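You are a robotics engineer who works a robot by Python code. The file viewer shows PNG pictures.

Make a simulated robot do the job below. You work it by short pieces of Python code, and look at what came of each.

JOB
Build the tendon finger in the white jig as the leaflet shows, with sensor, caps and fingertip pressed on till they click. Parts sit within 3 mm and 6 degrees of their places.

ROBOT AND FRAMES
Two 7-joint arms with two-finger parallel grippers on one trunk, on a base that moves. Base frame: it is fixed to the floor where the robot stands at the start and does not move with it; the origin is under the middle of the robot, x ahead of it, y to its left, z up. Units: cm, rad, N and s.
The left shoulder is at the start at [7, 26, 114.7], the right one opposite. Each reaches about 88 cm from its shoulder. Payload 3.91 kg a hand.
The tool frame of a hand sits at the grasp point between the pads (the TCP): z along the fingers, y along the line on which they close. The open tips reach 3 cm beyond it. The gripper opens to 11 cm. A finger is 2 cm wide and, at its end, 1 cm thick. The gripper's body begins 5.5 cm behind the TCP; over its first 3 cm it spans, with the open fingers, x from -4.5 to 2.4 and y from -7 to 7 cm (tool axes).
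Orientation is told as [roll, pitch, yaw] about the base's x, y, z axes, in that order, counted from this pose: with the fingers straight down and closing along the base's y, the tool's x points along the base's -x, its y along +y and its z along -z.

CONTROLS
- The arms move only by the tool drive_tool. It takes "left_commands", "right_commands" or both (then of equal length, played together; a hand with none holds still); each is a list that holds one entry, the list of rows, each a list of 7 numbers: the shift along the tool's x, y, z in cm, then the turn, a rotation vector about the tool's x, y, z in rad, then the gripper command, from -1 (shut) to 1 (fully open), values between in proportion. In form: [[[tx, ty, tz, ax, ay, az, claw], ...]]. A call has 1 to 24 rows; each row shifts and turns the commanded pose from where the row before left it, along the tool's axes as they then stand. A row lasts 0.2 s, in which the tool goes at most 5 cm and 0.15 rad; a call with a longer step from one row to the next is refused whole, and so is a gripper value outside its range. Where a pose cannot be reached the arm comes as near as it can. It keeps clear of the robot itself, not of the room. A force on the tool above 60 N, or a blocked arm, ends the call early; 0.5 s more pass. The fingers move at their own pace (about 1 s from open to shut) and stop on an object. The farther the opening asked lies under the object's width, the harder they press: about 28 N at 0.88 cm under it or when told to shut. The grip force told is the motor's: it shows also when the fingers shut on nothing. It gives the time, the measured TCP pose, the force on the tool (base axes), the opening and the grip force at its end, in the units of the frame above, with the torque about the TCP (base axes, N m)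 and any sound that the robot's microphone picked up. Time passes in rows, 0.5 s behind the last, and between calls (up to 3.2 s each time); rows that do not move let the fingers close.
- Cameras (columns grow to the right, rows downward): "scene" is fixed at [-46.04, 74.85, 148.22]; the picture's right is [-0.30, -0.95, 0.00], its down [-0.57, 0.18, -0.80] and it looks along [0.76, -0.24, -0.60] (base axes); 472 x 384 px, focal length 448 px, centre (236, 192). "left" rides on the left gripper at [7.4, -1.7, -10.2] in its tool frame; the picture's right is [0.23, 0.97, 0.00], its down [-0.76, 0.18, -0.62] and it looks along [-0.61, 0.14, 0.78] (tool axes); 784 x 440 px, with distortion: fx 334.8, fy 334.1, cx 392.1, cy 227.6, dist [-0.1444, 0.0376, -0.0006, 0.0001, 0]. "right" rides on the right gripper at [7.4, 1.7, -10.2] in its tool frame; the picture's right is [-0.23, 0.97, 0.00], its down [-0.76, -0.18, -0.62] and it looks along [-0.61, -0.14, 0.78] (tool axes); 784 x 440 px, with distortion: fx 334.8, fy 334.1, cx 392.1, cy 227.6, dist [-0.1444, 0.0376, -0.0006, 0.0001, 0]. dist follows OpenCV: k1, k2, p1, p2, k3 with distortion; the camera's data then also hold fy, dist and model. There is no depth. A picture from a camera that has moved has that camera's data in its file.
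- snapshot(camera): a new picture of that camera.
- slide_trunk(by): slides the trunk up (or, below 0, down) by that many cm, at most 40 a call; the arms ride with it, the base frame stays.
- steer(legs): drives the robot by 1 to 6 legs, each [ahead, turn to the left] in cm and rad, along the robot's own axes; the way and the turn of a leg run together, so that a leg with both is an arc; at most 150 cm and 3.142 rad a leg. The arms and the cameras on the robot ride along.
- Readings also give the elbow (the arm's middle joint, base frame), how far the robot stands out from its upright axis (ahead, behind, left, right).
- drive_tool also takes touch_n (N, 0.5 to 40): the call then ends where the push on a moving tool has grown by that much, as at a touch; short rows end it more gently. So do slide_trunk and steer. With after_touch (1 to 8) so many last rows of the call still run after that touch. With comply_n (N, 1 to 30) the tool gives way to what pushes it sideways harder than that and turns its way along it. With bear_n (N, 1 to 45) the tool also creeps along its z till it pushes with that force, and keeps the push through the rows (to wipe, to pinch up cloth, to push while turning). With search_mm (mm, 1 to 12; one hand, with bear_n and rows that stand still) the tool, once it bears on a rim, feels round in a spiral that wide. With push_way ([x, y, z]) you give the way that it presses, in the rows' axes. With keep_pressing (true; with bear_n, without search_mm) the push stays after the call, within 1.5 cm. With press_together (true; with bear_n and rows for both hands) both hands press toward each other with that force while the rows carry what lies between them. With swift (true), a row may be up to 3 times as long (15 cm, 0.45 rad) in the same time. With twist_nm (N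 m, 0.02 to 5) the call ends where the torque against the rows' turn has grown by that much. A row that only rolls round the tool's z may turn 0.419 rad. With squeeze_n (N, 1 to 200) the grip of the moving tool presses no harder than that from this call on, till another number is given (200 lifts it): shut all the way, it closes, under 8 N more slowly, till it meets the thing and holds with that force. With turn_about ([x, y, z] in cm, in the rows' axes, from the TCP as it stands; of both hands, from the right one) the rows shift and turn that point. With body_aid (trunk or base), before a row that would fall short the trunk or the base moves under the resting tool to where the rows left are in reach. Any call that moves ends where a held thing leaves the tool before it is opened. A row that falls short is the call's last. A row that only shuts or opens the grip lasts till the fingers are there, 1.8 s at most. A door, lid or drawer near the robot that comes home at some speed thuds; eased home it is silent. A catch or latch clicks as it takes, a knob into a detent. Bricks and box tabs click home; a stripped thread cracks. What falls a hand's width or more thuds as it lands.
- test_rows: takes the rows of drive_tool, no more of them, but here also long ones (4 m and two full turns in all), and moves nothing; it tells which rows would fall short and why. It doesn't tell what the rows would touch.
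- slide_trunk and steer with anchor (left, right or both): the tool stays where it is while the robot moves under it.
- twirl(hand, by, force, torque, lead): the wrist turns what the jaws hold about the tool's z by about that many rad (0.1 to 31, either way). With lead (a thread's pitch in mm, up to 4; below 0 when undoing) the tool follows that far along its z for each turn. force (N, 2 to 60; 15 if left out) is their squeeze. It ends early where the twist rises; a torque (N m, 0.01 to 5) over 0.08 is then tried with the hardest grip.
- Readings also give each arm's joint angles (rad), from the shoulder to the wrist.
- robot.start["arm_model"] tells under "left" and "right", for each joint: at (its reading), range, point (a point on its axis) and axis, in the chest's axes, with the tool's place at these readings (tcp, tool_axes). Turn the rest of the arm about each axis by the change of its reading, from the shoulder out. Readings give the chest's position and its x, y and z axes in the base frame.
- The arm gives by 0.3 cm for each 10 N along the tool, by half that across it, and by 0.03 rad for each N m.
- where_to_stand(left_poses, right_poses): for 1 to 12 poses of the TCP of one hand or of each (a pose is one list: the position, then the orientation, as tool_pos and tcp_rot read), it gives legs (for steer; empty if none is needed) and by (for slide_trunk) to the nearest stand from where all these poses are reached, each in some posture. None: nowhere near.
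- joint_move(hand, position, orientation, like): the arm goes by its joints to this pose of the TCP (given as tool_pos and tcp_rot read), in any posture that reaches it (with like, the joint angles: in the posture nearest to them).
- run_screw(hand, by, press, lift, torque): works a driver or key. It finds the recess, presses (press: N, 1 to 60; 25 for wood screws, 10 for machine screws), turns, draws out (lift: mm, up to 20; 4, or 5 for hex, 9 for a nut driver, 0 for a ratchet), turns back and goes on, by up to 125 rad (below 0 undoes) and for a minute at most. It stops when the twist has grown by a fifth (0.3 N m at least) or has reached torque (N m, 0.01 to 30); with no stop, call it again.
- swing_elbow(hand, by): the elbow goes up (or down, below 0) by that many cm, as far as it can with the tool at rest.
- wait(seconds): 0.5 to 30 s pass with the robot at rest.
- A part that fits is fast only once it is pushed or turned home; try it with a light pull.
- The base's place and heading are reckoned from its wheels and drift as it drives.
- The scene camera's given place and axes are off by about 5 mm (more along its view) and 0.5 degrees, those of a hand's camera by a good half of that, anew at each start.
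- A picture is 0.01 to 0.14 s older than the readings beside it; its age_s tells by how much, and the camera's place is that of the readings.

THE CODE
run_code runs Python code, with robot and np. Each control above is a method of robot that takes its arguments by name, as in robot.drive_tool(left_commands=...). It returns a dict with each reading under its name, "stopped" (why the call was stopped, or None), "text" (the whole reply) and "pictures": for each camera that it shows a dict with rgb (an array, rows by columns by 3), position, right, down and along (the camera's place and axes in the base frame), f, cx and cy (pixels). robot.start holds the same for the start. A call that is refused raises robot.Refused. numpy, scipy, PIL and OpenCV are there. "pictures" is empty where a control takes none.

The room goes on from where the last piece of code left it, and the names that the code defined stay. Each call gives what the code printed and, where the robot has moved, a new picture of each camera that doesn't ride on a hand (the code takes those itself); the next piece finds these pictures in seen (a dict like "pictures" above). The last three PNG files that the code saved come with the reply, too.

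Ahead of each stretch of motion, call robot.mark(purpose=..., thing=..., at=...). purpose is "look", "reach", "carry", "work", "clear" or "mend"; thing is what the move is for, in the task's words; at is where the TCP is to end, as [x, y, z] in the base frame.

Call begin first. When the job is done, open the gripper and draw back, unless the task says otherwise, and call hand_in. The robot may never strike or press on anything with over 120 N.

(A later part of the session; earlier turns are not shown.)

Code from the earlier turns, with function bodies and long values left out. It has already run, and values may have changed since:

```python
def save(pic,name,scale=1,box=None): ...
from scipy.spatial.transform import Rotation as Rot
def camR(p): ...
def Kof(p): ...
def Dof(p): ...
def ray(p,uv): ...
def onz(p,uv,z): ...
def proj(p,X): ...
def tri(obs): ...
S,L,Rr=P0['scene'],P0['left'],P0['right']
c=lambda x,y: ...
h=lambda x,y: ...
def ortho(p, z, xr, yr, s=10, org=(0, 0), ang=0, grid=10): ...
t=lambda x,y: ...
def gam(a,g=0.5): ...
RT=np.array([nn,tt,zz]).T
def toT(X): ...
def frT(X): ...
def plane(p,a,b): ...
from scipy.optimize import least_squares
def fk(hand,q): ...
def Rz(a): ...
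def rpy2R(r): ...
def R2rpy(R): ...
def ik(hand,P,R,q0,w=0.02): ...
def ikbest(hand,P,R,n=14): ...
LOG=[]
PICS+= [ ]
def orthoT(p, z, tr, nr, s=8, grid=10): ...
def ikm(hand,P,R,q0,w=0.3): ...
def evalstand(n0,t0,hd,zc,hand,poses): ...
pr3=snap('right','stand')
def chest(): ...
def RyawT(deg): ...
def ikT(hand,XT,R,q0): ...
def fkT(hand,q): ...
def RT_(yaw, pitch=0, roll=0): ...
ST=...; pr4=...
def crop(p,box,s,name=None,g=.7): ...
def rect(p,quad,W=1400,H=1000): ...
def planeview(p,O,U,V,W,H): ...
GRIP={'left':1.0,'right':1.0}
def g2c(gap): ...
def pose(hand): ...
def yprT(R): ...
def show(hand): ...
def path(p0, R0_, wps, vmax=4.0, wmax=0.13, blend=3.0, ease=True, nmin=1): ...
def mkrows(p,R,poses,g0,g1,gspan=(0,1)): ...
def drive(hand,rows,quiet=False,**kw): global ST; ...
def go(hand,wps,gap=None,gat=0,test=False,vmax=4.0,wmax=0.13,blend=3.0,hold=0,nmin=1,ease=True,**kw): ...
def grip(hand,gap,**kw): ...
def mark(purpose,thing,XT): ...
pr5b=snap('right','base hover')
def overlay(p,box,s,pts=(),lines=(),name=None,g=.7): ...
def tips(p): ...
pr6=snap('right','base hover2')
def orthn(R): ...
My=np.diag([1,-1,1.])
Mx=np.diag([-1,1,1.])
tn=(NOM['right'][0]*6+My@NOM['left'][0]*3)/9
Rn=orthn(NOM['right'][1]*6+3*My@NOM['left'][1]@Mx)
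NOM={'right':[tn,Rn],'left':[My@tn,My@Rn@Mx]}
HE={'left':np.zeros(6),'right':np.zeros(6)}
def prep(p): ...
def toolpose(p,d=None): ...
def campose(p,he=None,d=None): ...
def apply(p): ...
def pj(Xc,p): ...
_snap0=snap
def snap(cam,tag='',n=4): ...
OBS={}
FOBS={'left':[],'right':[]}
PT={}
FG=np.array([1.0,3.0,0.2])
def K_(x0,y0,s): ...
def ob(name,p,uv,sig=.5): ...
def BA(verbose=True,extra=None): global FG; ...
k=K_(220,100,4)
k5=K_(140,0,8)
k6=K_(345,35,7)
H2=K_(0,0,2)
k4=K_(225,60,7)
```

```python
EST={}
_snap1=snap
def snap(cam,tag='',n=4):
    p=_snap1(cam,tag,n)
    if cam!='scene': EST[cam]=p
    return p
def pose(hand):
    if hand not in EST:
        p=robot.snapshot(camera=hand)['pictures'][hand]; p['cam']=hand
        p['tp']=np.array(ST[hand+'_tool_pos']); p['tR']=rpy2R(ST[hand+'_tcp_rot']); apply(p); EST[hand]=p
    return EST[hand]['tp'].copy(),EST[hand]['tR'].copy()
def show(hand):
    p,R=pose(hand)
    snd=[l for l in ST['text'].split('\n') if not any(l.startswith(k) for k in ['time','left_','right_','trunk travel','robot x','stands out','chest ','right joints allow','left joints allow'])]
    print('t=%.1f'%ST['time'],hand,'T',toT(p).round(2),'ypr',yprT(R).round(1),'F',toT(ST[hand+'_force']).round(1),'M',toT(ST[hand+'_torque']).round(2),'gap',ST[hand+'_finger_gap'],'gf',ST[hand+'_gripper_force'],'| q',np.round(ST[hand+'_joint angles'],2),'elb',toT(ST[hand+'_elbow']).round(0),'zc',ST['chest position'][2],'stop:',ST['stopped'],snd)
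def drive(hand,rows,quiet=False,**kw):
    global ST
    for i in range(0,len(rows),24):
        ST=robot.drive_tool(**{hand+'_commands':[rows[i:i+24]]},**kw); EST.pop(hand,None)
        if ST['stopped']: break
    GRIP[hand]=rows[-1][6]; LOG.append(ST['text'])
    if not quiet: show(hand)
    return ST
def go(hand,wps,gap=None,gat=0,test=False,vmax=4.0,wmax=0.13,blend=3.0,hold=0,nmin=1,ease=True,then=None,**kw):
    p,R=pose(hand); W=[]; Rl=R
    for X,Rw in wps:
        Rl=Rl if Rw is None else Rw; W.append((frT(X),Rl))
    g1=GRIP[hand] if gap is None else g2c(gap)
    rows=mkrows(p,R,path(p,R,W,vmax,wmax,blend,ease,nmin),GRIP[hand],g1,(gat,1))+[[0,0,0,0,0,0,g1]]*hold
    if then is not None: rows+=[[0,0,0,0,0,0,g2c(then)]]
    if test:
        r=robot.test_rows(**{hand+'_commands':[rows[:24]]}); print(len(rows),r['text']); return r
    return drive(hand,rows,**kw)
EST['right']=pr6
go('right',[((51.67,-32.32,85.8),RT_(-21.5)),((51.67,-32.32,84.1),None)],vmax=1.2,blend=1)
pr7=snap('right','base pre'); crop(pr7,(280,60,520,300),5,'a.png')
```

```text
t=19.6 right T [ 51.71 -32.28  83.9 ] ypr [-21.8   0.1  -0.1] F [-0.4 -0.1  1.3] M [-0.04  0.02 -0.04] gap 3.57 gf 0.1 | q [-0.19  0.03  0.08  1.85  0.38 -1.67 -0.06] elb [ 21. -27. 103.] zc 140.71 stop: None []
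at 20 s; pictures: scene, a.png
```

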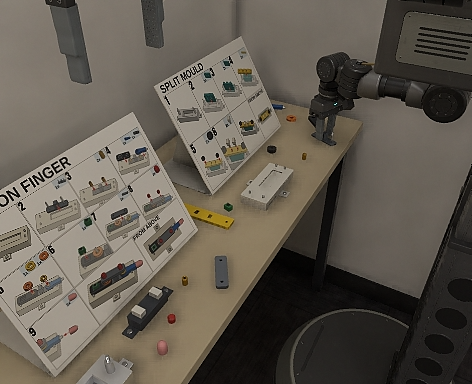

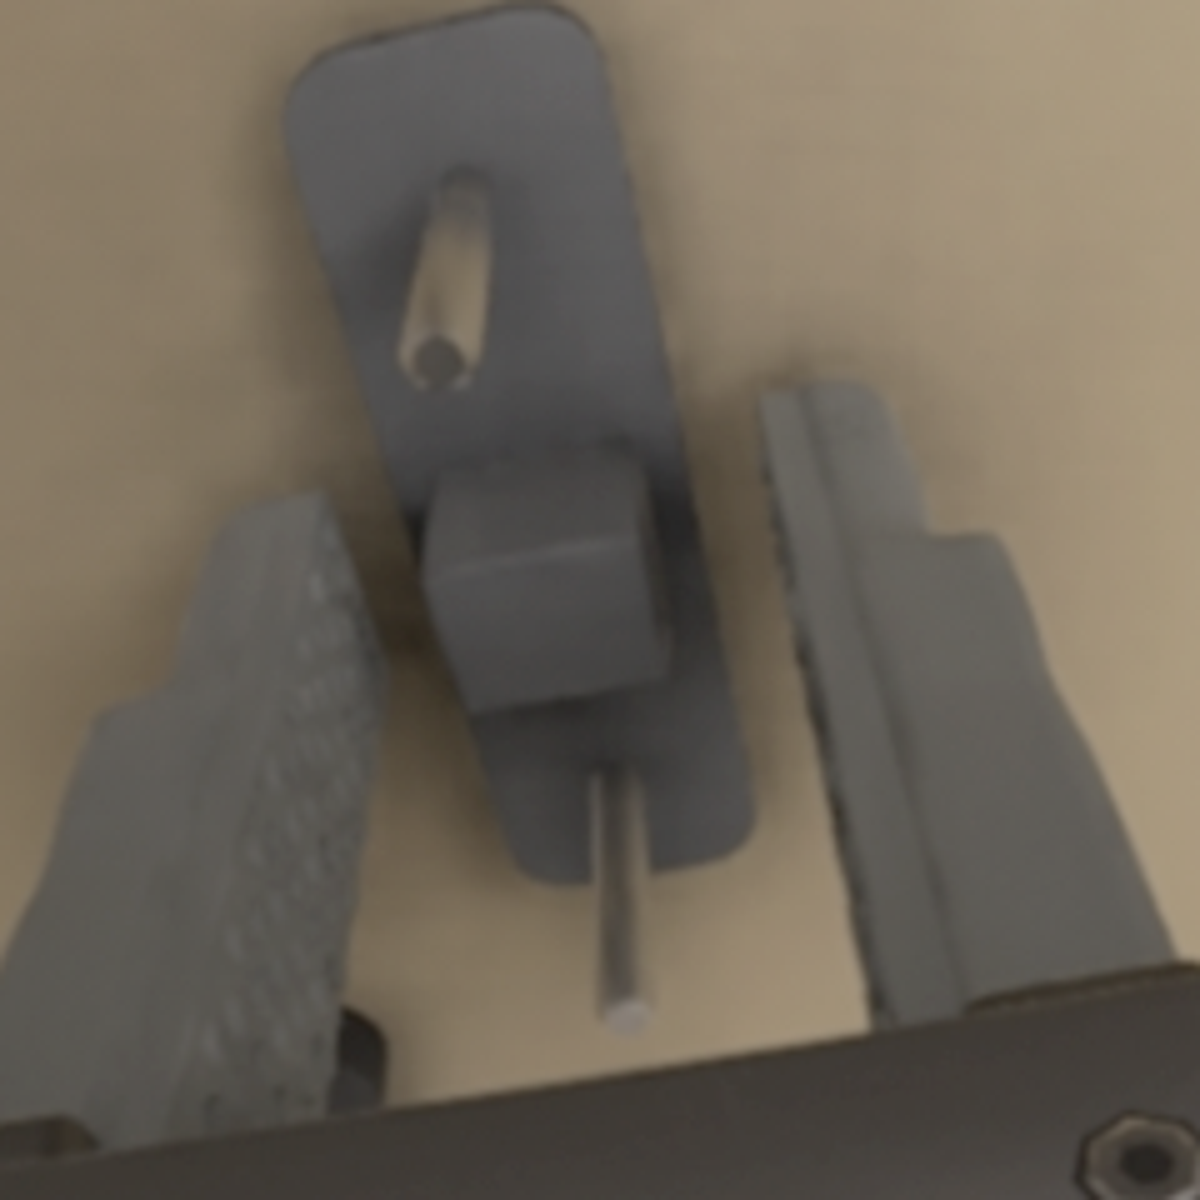

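```python
from scipy.ndimage import map_coordinates, gaussian_filter
def proj(p,X):
    X=np.atleast_2d(np.array(X,float)); return pj((X-p['position'])@camR(p),p)
def imf(p):
    if 'imf' not in p: p['imf']=np.stack([gaussian_filter(255*(p['rgb'][...,c]/255.)**.7,.6) for c in range(3)],0)
    return p['imf']
def edges(p,uv,nrm,r,thr=2.0):
    ds=np.arange(-r-.5,r+.51,.25); Q=uv[:,None]+nrm[:,None]*ds[None,:,None]
    V=np.stack([map_coordinates(ch,[Q[...,1],Q[...,0]],order=1,mode='nearest') for ch in imf(p)],-1)
    G=np.linalg.norm(V[:,4:]-V[:,:-4],axis=2)/1.732; dd=ds[2:-2]
    G=gaussian_filter(G,(0,1.0)); j=(G*np.exp(-.25*(dd/r)**2)).argmax(1); off=np.zeros(len(uv)); ok=np.zeros(len(uv),bool)
    for i in range(len(uv)):
        a=j[i]
        while 0<a<len(dd)-1 and (G[i,a+1]>G[i,a] or G[i,a-1]>G[i,a]): a+=1 if G[i,a+1]>G[i,a-1] else -1
        if 0<a<len(dd)-1 and G[i,a]>thr:
            den=G[i,a-1]-2*G[i,a]+G[i,a+1]; off[i]=dd[a]+(.125*(G[i,a-1]-G[i,a+1])/den if den<0 else 0); ok[i]=True
    Hh,Ww=p['rgb'].shape[:2]; ok&=(uv[:,0]>2)&(uv[:,1]>2)&(uv[:,0]<Ww-3)&(uv[:,1]<Hh-3)
    return uv+nrm*off[:,None],ok
def efit(model,x0,sig,rs=(4,2.5,1.5),thr=2.0,pr=True):
    # model(x) -> list of (pic, Nx3 curve in base frame)
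    x=np.array(x0,float); x0=x.copy(); sig=np.array(sig,float)
    for r in rs:
        T=[]
        for p,C in model(x):
            uv=proj(p,C); tg=np.gradient(uv,axis=0); tg/=np.linalg.norm(tg,axis=1)[:,None]+1e-9; nr=np.c_[-tg[:,1],tg[:,0]]
            e,ok=edges(p,uv,nr,r,thr); T.append((e,nr,ok))
        def f(x): return np.concatenate([(((proj(p,C)-e)*nr).sum(1))[ok]/.5 for (p,C),(e,nr,ok) in zip(model(x),T)]+[(x-x0)/sig]*1)
        s=least_squares(f,x,loss='cauchy',f_scale=1.5,x_scale=np.minimum(sig,1)); x=s.x
    if pr: print('fit',x.round(3),'n',len(s.fun)-len(x),'med %.2f px'%(np.median(np.abs(s.fun[:-len(x)]))*.5))
    return x
def seg(a,b,n=14): return np.linspace(np.array(a,float),np.array(b,float),n)
def circ(c,r,a0=0,a1=360,n=36):
    a=np.radians(np.linspace(a0,a1,n)); return np.array(c,float)+r*np.c_[np.cos(a),np.sin(a),0*a]
def placeT(C,n,t,z,yaw): return (np.array(C)@Rz(np.radians(yaw)).T+[n,t,z])@RT.T
def showfit(model,x,p,box,s,name=None): return overlay(p,box,s,lines=[C for q,C in model(x) if q is p],name=name)
k7=K_(280,60,5)
for n,a in [('b1',(422,580)),('b2',(635,535)),('b3',(662,677)),('b4',(470,714)),('pinfar',(627,1017))]: ob(n,pr7,k7(*a),.7)
ob('pinnear',pr7,k7(438,360)); ob('pinnear',pr6,k6(327,463),.7)
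BA(False); print({n:toT(PT[n]).round(2) for n in ['b1','b2','b3','b4','pinfar','pinnear']})
def mbase(x):
    n,t_,z,yaw,l,w=x; P_=lambda C:placeT(C,n,t_,z,yaw); out=[]
    for p in [pr6,pr7]:
        out+=[(p,P_(seg((-l+.7,s*w,0),(-1.2,s*w,0)))) for s in (1,-1)]+[(p,P_(seg((2.4,s*w,0),(l-.7,s*w,0),6))) for s in (1,-1)]+[(p,P_(seg((s*l,-.65,0),(s*l,.65,0),8))) for s in (1,-1)]
    out+=[(pr5b,P_(seg((-2.6,-w,0),(-1,-w,0)))),(pr5b,P_(seg((1.2,-w,0),(3,-w,0)))),(pr5b,P_(seg((l,-.6,0),(l,.6,0),8)))]
    return out
xb=efit(mbase,[51.67,-32.32,80.6,-21.5,4.2,1.25],[1,1,1,5,.5,.3])
save(np.hstack([showfit(mbase,xb,pr7,(320,50,460,280),5),showfit(mbase,xb,pr5b,(150,0,290,230),5)]),'a.png')
```

```text
HE R [-0.491 -0.149  0.308] [-0.192 -0.084 -0.186] sd [0.062 0.042 0.102] [0.167 0.141 0.129]
HE L [0. 0. 0.] [0. 0. 0.] sd [0.3 0.3 0.3] FG [0.955 2.992 0.172] cost 16.981245011244066 50
{'b1': array([ 50.74, -32.93,  82.31]), 'b2': array([ 51.34, -31.28,  82.4 ]), 'b3': array([ 52.63, -31.84,  82.29]), 'b4': array([ 51.99, -33.4 ,  82.35]), 'pinfar': array([ 54.45, -33.49,  83.85]), 'pinnear': array([ 48.93, -31.26,  83.76])}
fit [ 51.633 -32.333  80.549 -21.993   4.333   1.304] n 142 med 0.24 px
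at 20 s; pictures: a.png
```

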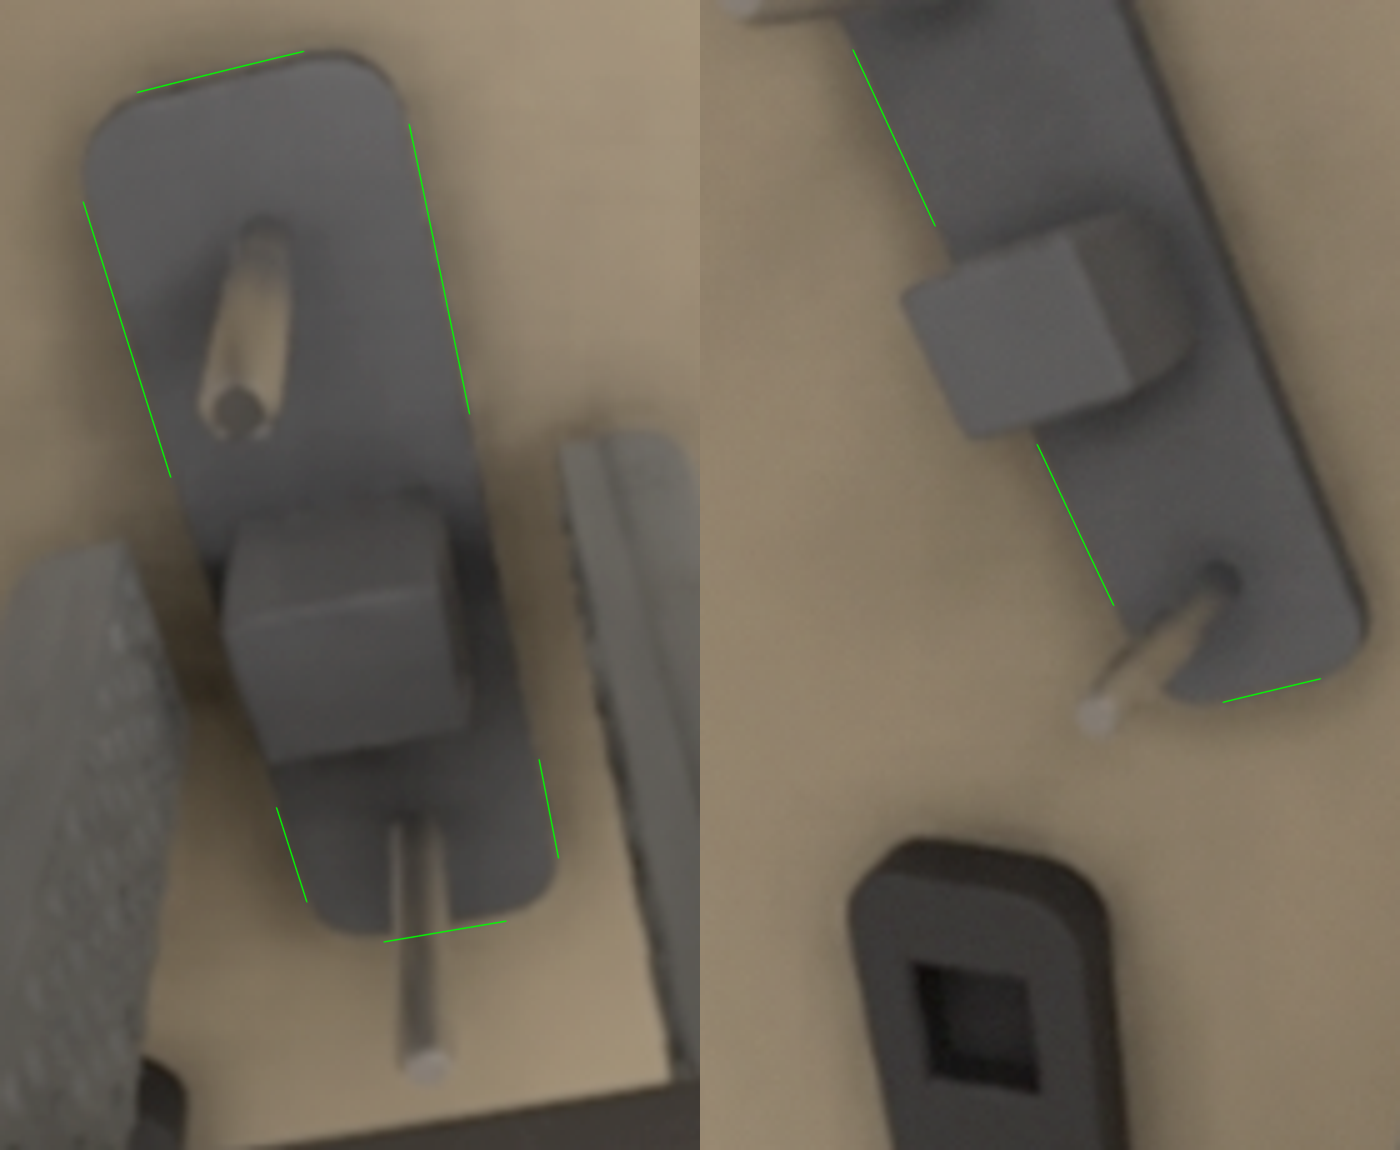

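```python
print([toT(onz(pr3,H2(*uv),82.4)).round(2) for uv in [(650,52),(740,30),(747,61),(658,83)]])
grip('right',0)
pr8=snap('right','base held')
mark('carry','grey base link with two pins',(55.0,-2.0,86))
go('right',[((51.7,-32.3,89.5),RT_(-28)),((55.0,-2.0,89.5),RT_(-90))],vmax=3.5)
pr9=snap('right','base over jig'); save(gam(pr9['rgb'],.8),'a.png',2); crop(pr8,(280,40,520,300),4,'b.png')
```

```text
[array([54.07, -6.5 , 82.4 ]), array([54.3 ,  2.08, 82.4 ]), array([57.03,  2.02, 82.4 ]), array([56.87, -6.64, 82.4 ])]
t=20.4 right T [ 51.73 -32.27  83.9 ] ypr [-21.8   0.1  -0.1] F [ 1.3  0.1 -0.2] M [-0.01 -0.02  0.02] gap 1.71 gf 27.7 | q [-0.19  0.03  0.07  1.85  0.38 -1.67 -0.06] elb [ 21. -27. 103.] zc 140.71 stop: None []
t=23.3 right T [55.02 -1.96 89.81] ypr [-89.9   0.1  -0. ] F [ 0.2 -0.7 -0.7] M [ 0.04 -0.03 -0.01] gap 1.71 gf 28.2 | q [ 0.18 -0.   -0.92  1.7   0.52 -1.86  1.97] elb [ 34. -23. 104.] zc 140.71 stop: None []
at 23 s; pictures: scene, a.png, b.png
```

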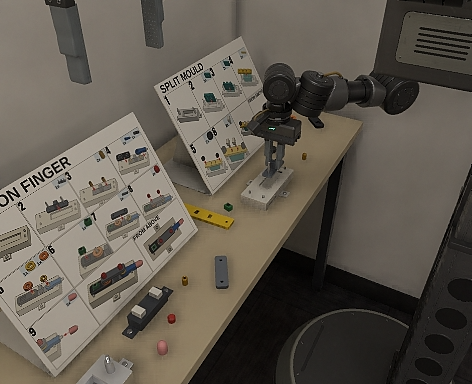

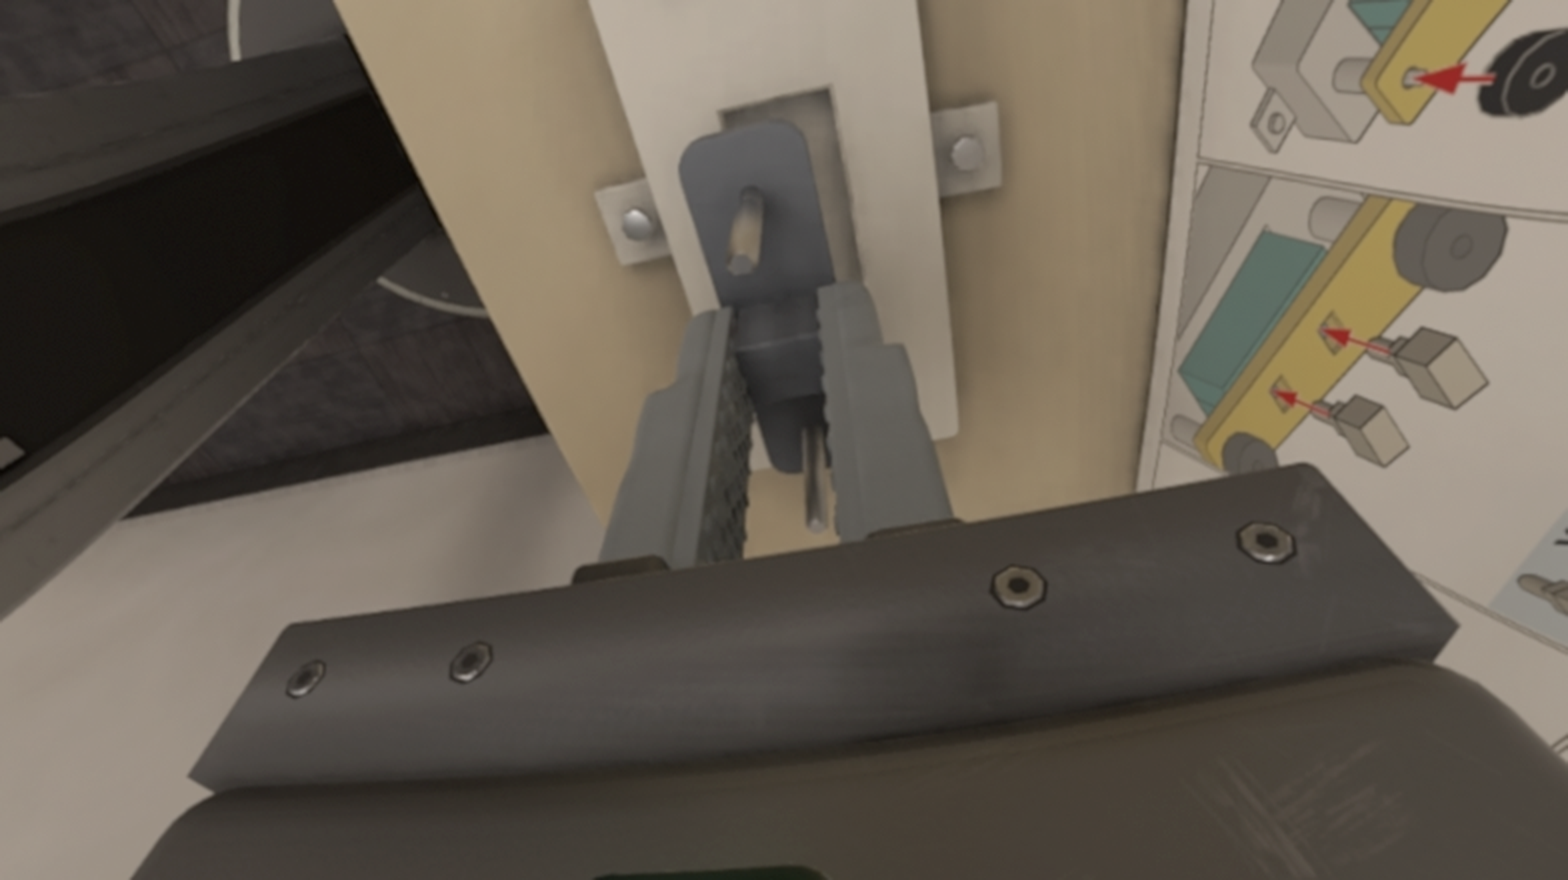

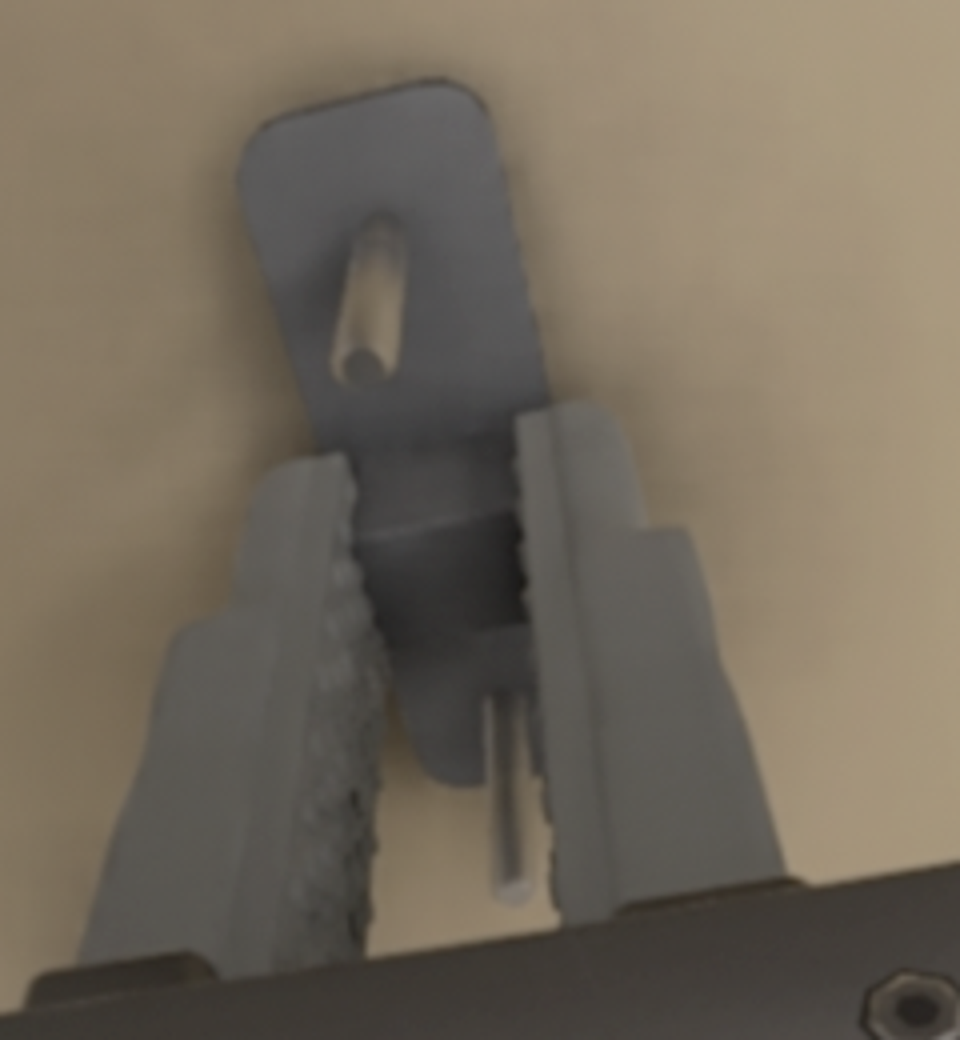

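```python
crop(pr9,(280,0,520,280),5,'a.png',g=.9)
crop(pr3,(295,0,420,65),10,'b.png',g=1.3)
crop(L,(195,20,370,160),8,'c.png',g=1.1)
```

```text
at 23 s; pictures: a.png, b.png, c.png
```

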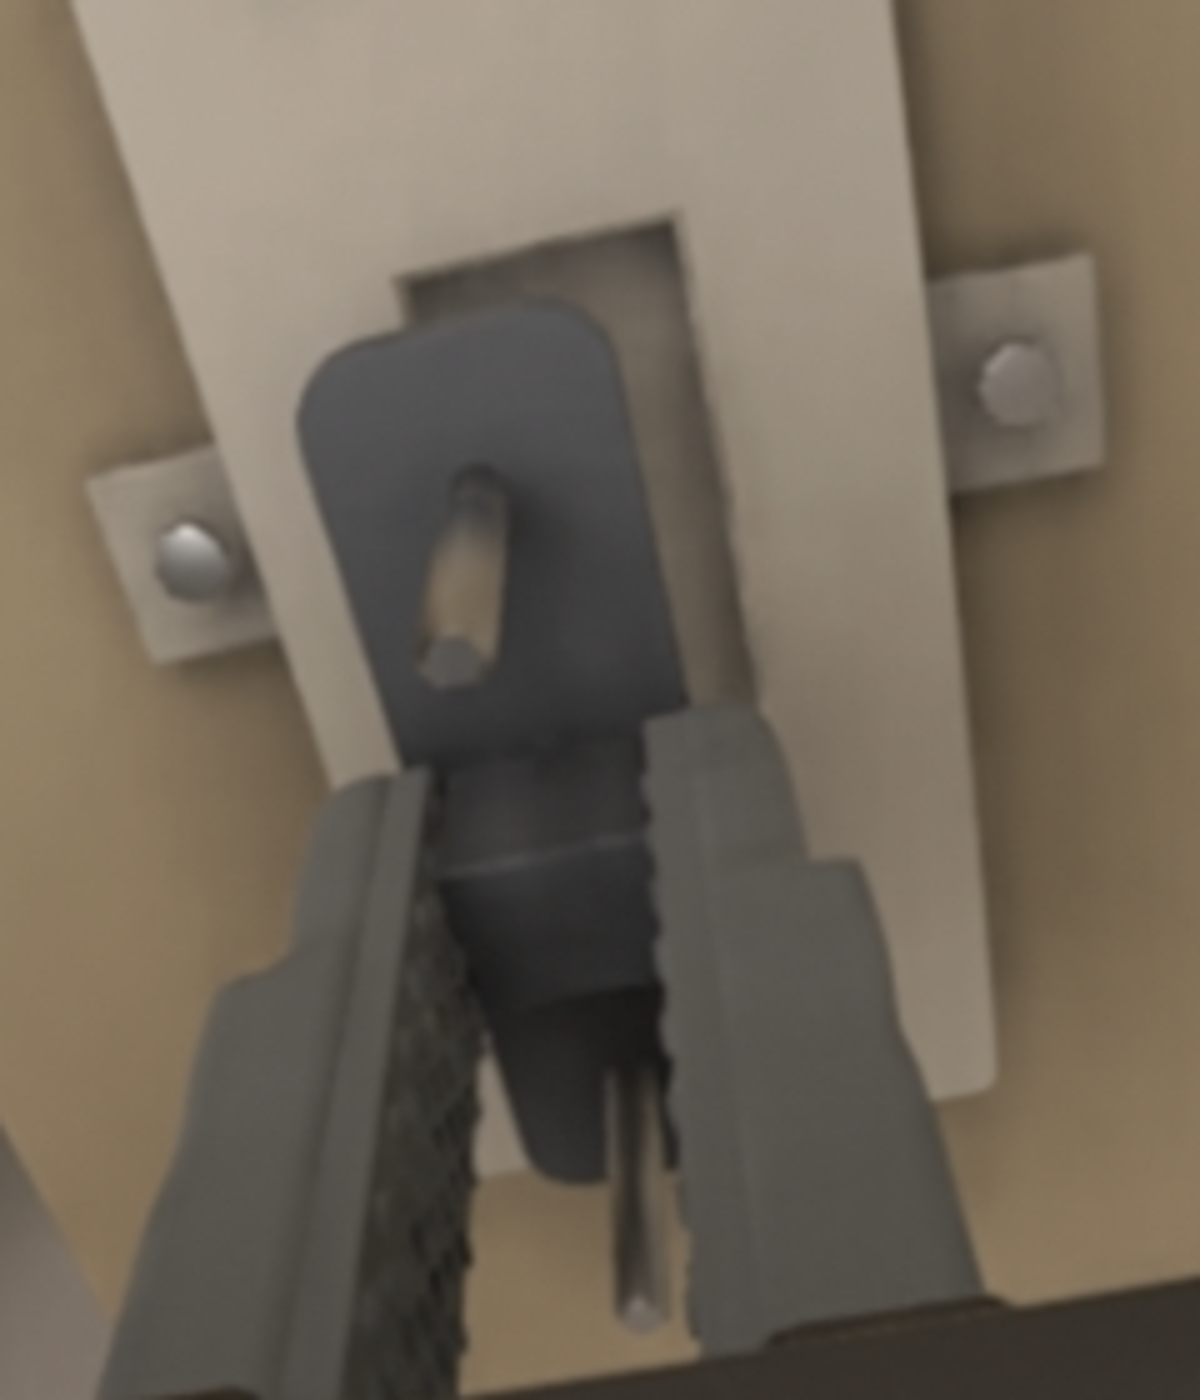

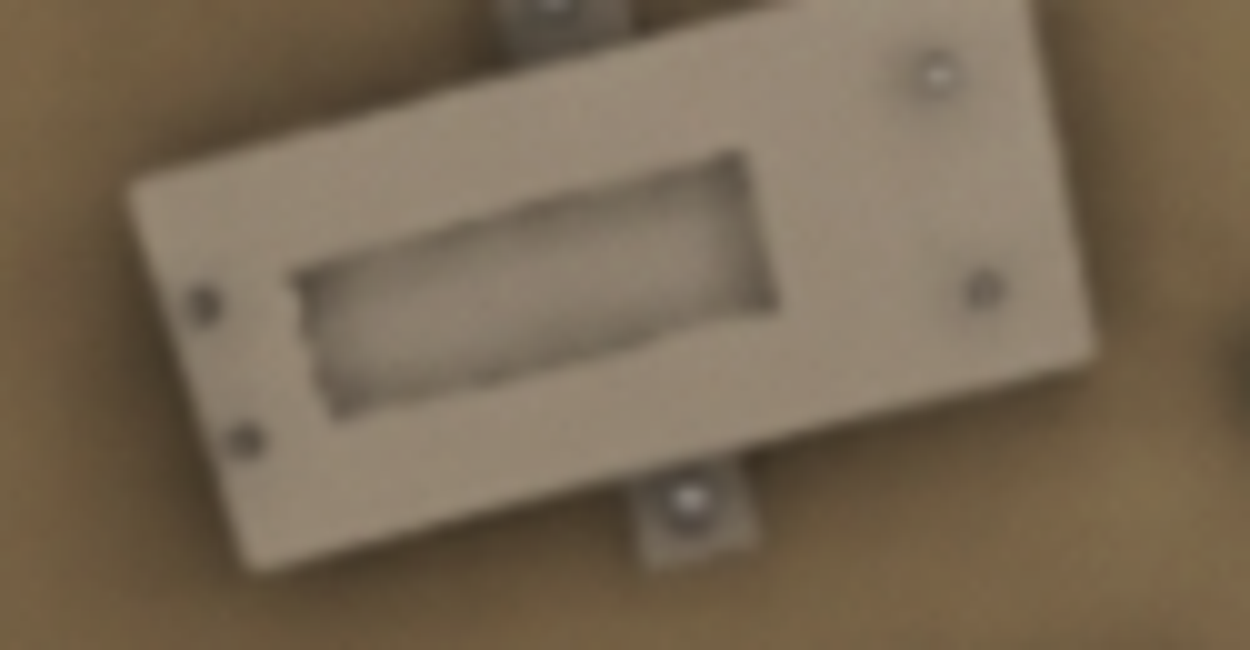

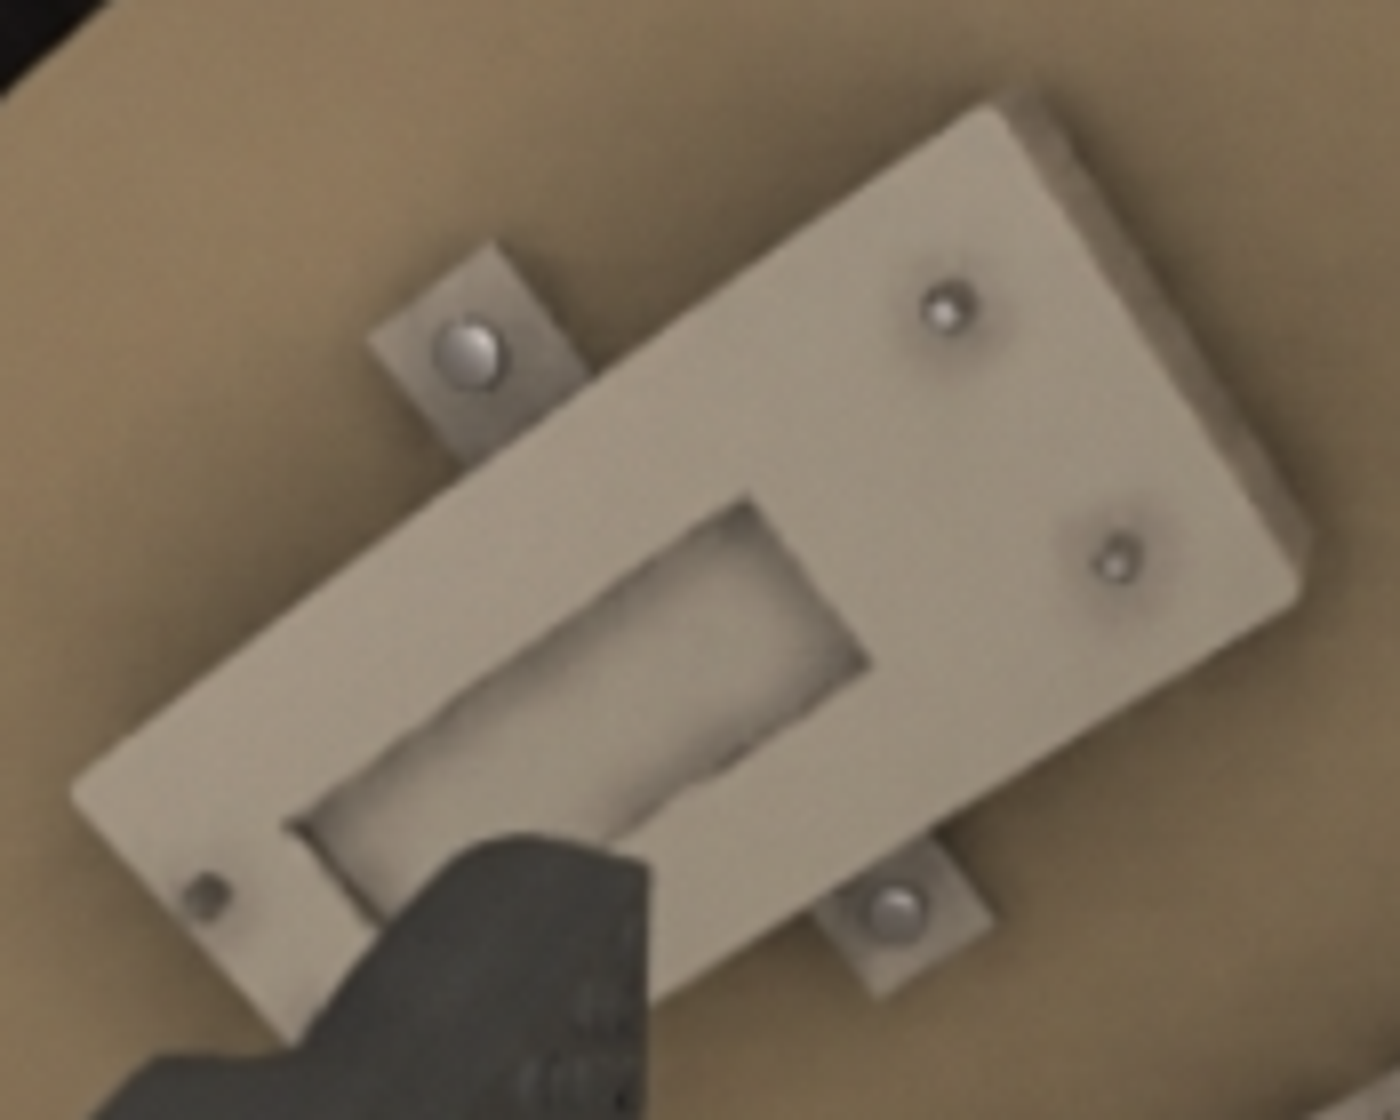

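```python
k9=K_(280,0,5); k3=K_(295,0,10)
for n,a,b in [('pkA',(391,275),(747,145)),('pkB',(682,207),(783,312)),('jC',(997,1088),(246,579)),('tabF1',(1090,251),(762,545)),('tabF2',(1104,464),(645,572))]:
    ob(n,pr9,k9(*a)); ob(n,pr3,k3(*b))
ob('tabN1',pr9,k9(85,483)); ob('tabN2',pr9,k9(154,665))
FOBS['right']+=[(1,-1,1.71,k9(432,766)),(1,1,1.71,k9(643,720))]
BA(False); print({n:toT(PT[n]).round(2) for n in ['pkA','pkB','jC','tabF1','tabF2']})
for z in [82.2,82.5,82.8]:
    a,b,c_=[toT(onz(pr9,k9(*uv),z)) for uv in [(391,275),(682,207),(997,1088)]]; print(z,a,b,c_,(a+b)/2)
def mheld(x):
    px,py,pz,yaw,pit=x; p=pr9; P_=lambda C:(np.array(C)@Rot.from_euler('zy',[yaw,pit],degrees=True).as_matrix().T+[px,py,pz])@p['tR'].T+p['tp']; l,w=4.333,1.304
    return [(p,P_(seg((l-.7,s*w,0),(1.4,s*w,0)))) for s in (1,-1)]+[(p,P_(seg((l,-.65,0),(l,.65,0),8))),(p,P_(seg((-l,-.75,0),(-l,-.45,0),4))),(p,P_(seg((-2.5,-w,0),(-3.6,-w,0),6)))]
xh=efit(mheld,[0,0,3.35,0,0],[1,1,.03,3,.3])
def mjig(x,p=pr9):
    n,t_,z,yaw,W=x; P_=lambda C:placeT(C,n,t_,z,yaw)
    return [(p,P_(seg((-W,7,0),(-W,-1,0),30))),(p,P_(seg((W,6,0),(W,-6,0),30)))]
for z in [82.2,82.5,82.8]: efit(mjig,[55.3,-2.2,z,0,3.75],[1,.001,.001,3,.5],rs=(6,3,1.5))
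```

```text
HE R [-0.526 -0.165  0.345] [-0.156 -0.041 -0.182] sd [0.053 0.038 0.093] [0.127 0.133 0.117]
HE L [0. 0. 0.] [0. 0. 0.] sd [0.3 0.3 0.3] FG [0.953 2.987 0.134] cost 18.980817744788176 59
{'pkA': array([54.23,  2.07, 82.11]), 'pkB': array([57.13,  2.03, 82.02]), 'jC': array([59.26, -9.41, 82.01]), 'tabF1': array([61.59,  0.29, 79.61]), 'tabF2': array([61.52, -2.08, 79.91])}
82.2 [54.24   2.087 82.2  ] [57.12   2.066 82.2  ] [59.227 -9.25  82.2  ] [55.68   2.077 82.2  ]
82.5 [54.281  2.135 82.5  ] [57.112  2.114 82.5  ] [59.183 -9.008 82.5  ] [55.697  2.124 82.5  ]
82.8 [54.323  2.182 82.8  ] [57.104  2.161 82.8  ] [59.139 -8.766 82.8  ] [55.713  2.172 82.8  ]
fit [-0.02   0.01   3.597 -0.232  0.013] n 45 med 0.09 px
fit [55.487 -2.2   82.2   -0.338  3.801] n 31 med 0.12 px
fit [55.504 -2.2   82.5   -0.35   3.738] n 33 med 0.08 px
fit [55.261 -2.2   82.8   -0.351  3.936] n 33 med 0.06 px
at 23 s; pictures: none, as the robot has not moved
```

```python
def efit(model,x0,sig,rs=(4,2.5,1.5),thr=2.0,pr=True):
    x=np.array(x0,float); x0=x.copy(); sig=np.array(sig,float)
    for r in rs:
        T=[]
        for p,C in model(x):
            uv=proj(p,C); tg=np.gradient(uv,axis=0); tg/=np.linalg.norm(tg,axis=1)[:,None]+1e-9; nr=np.c_[-tg[:,1],tg[:,0]]
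            e,ok=edges(p,uv,nr,r,thr); T.append((e,nr,ok))
        raw=lambda x:np.concatenate([(((proj(p,C)-e)*nr).sum(1))[ok] for (p,C),(e,nr,ok) in zip(model(x),T)])
        c0=max(.6,r/3)
        def f(x):
            e=raw(x); return np.r_[np.sign(e)*np.sqrt(np.log1p((e/c0)**2))*c0/.7,(x-x0)/sig]
        s=least_squares(f,x,x_scale=np.minimum(sig,1)); x=s.x
    if pr: print('fit',x.round(3),'n %d/%d'%(len(raw(x)),sum(len(a[2]) for a in T)),'med %.2f px'%np.median(np.abs(raw(x))))
    return x
mark('carry','grey base link with two pins',(55.66,-2.4,85.4))
go('right',[((55.66,-2.40,86.75),RT_(-90.35))],vmax=1.2)
pr10=snap('right','base low'); crop(pr10,(260,0,540,280),5,'a.png',g=.9)
```

```text
t=24.5 right T [55.47 -2.41 86.55] ypr [-90.4  -0.    0.2] F [-0.4  0.1 -0.4] M [-0.03 -0.    0.01] gap 1.71 gf 28.2 | q [ 0.14 -0.03 -0.85  1.61  0.52 -1.74  1.91] elb [ 33. -22. 104.] zc 140.71 stop: None []
at 25 s; pictures: scene, a.png
```

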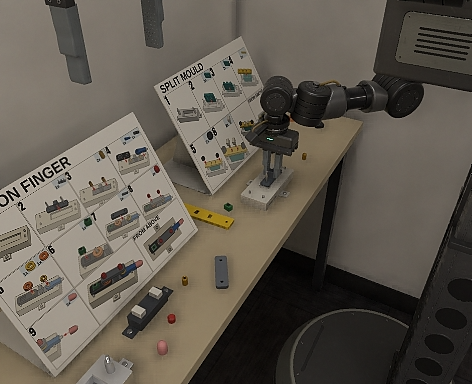

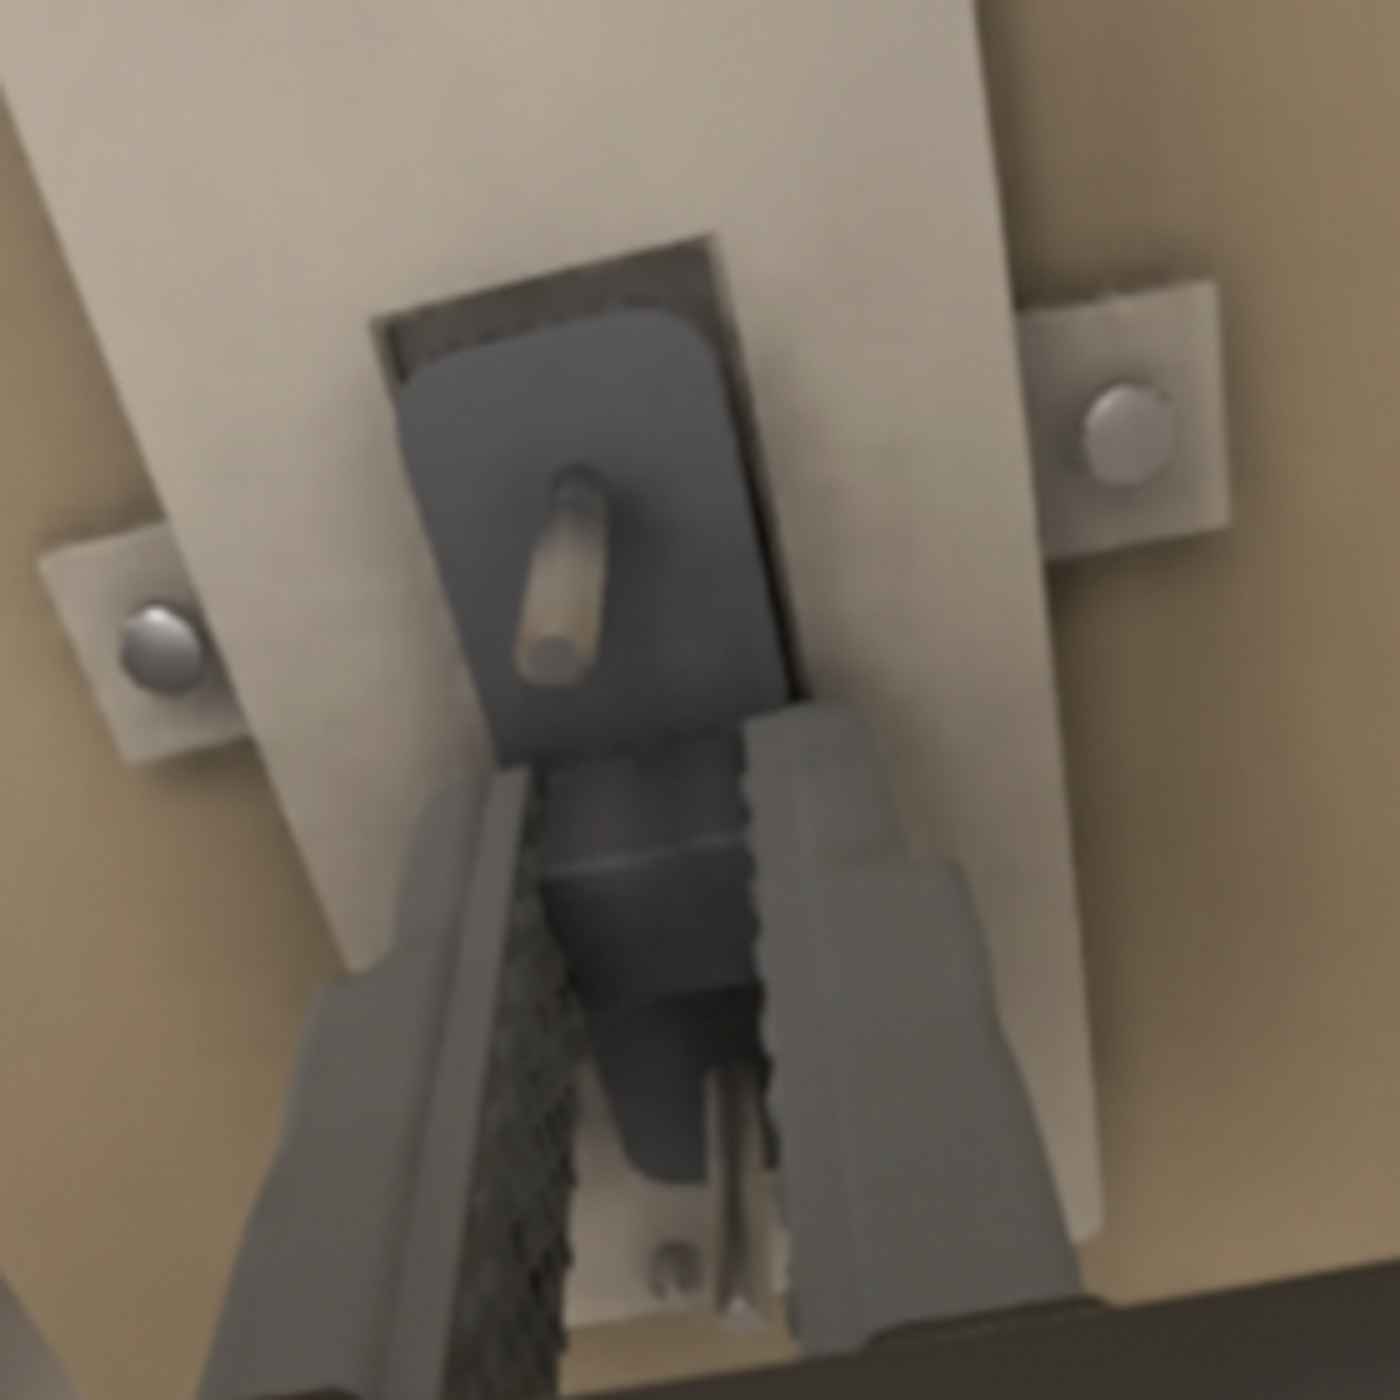

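```python
k10=K_(260,0,5)
for n,a in [('pkA',(367,321)),('pkB',(719,230)),('jC',(1104,1231)),('tabF1',(1217,277)),('tabF2',(1229,525)),('tabN1',(38,561)),('tabN2',(129,767))]: ob(n,pr10,k10(*a))
ob('scrN',pr9,k9(194,562));ob('scrN',pr10,k10(163,649));ob('scrF',pr9,k9(1021,383));ob('scrF',pr10,k10(1130,434))
BA(); 
for p in [pr9,pr10]:
    print(toT(p['tp']),yprT(p['tR']))
    efit(lambda x:mjig(x,p),[55.5,-2.2,82.1,0,3.8],[1,.001,.001,3,.5],rs=(6,3,1.5))
xh=efit(mheld,[0,0,3.35,0,0],[1,1,.03,3,.3])
xb=efit(mbase,[51.67,-32.32,80.6,-21.5,4.2,1.25],[1,1,1,5,.5,.3]); print(toT(pr7['tp']))
```

```text
HE R [-0.535 -0.167  0.344] [-0.118 -0.035 -0.198] sd [0.053 0.037 0.092] [0.125 0.132 0.117]
HE L [0. 0. 0.] [0. 0. 0.] sd [0.3 0.3 0.3] FG [0.953 2.99  0.133] cost 22.274718056057914 73
5 stand 10 rms 0.49 d [-0.01  0.01  0.01] [ 0.01 -0.01 -0.05] [('tcorner', array([-0.1, -1.3]))]
6 base hi 12 rms 0.20 d [ 0.02 -0.   -0.02] [-0.06  0.    0.05] []
8 base hover 14 rms 0.22 d [-0.02  0.01  0.01] [0.04 0.02 0.09] []
9 base hover2 8 rms 0.28 d [-0.   -0.03 -0.04] [-0.02  0.   -0.05] []
10 base pre 6 rms 0.44 d [-0.02  0.03  0.03] [ 0.01 -0.01 -0.  ] []
12 base over jig 9 rms 0.16 d [-0.02 -0.04  0.  ] [-0.02  0.01 -0.02] []
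13 base low 9 rms 0.14 d [0.05 0.03 0.  ] [-0.01 -0.02  0.02] []
{('right', -1, -1, 3.57): array([0.3, 1.6])}
b1 [ 50.77 -32.94  82.26] [0.06 0.04 0.14]
b2 [ 51.36 -31.29  82.35] [0.06 0.04 0.13]
b3 [ 52.65 -31.85  82.24] [0.07 0.04 0.13]
b4 [ 52.02 -33.41  82.3 ] [0.07 0.04 0.14]
pinfar [ 54.48 -33.5   83.79] [0.08 0.04 0.13]
nut [ 62.42 -17.85  81.47] [0.06 0.1  0.15]
tcorner [ 44.48 -49.99  80.06] [0.41 0.45 0.56]
l2R [ 66.11 -32.89  80.63] [0.22 0.08 0.28]
l2f1 [ 66.48 -32.03  81.17] [0.31 0.1  0.36]
l2f2 [ 67.09 -21.98  80.5 ] [0.64 0.8  1.23]
l2f3 [ 66.92 -11.77  80.79] [0.08 0.29 0.29]
s1 [ 55.42 -40.16  80.84] [0.14 0.08 0.2 ]
s2 [ 56.48 -39.04  80.9 ] [0.15 0.08 0.2 ]
s3 [ 57.65 -40.23  81.07] [0.17 0.08 0.21]
s4 [ 56.61 -41.43  80.92] [0.16 0.09 0.2 ]
orange [ 65.32 -39.37  80.82] [0.25 0.08 0.28]
bluehole [ 75.89 -43.74  80.88] [0.38 0.13 0.32]
pinnear [ 48.95 -31.28  83.72] [0.13 0.04 0.32]
pkA [54.2   2.11 82.35] [0.04 0.09 0.36]
pkB [57.07  2.09 82.26] [0.09 0.09 0.73]
jC [59.21 -9.41 81.96] [0.13 0.1  0.21]
tabF1 [61.47  0.37 79.98] [0.24 0.05 0.69]
tabF2 [61.46 -2.05 79.98] [0.19 0.06 0.45]
tabN1 [49.84  0.46 80.32] [0.08 0.23 0.51]
tabN2 [49.86 -1.85 80.39] [0.05 0.28 0.51]
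scrN [50.9  -0.6  80.78] [0.05 0.24 0.52]
scrF [60.41 -0.71 80.71] [0.48 0.12 1.33]
[54.982 -1.982 89.81 ] [-89.957   0.098  -0.031]
fit [55.598 -2.2   82.1   -0.368  3.655] n 58/60 med 0.09 px
[55.529 -2.423 86.548] [-90.346  -0.002   0.218]
fit [55.573 -2.2   82.1   -0.367  3.662] n 58/60 med 0.06 px
fit [ 0.015  0.048  3.387 -0.566 -0.134] n 43/46 med 0.38 px
fit [ 51.657 -32.342  80.494 -21.936   4.334   1.305] n 142/148 med 0.24 px
[ 51.719 -32.248  83.927]
at 25 s; pictures: none, as the robot has not moved
```

```python
go('right',[((55.58,-2.38,86.2),RT_(-90.35)),((55.58,-2.38,85.1),None)],vmax=0.2,blend=.1,ease=False,touch_n=5)
pr11=snap('right','base in'); crop(pr11,(260,0,540,280),5,'a.png',g=.9)
```

```text
t=26.1 right T [55.57 -2.26 85.95] ypr [-90.4   0.1  -0.2] F [-0.2 -0.2  0.1] M [-0.02  0.01  0.01] gap 1.71 gf 27.7 | q [ 0.14 -0.04 -0.84  1.58  0.52 -1.73  1.9 ] elb [ 33. -22. 104.] zc 140.71 stop: stopped in row 5 (right hand): the force on the tool changed by as much as was asked; the commanded pose now lies on the row's line, as far along as the tool got ["stopped in row 5 (right hand): the force on the tool changed by as much as was asked; the commanded pose now lies on the row's line, as far along as the tool got"]
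at 26 s; pictures: scene, a.png
```

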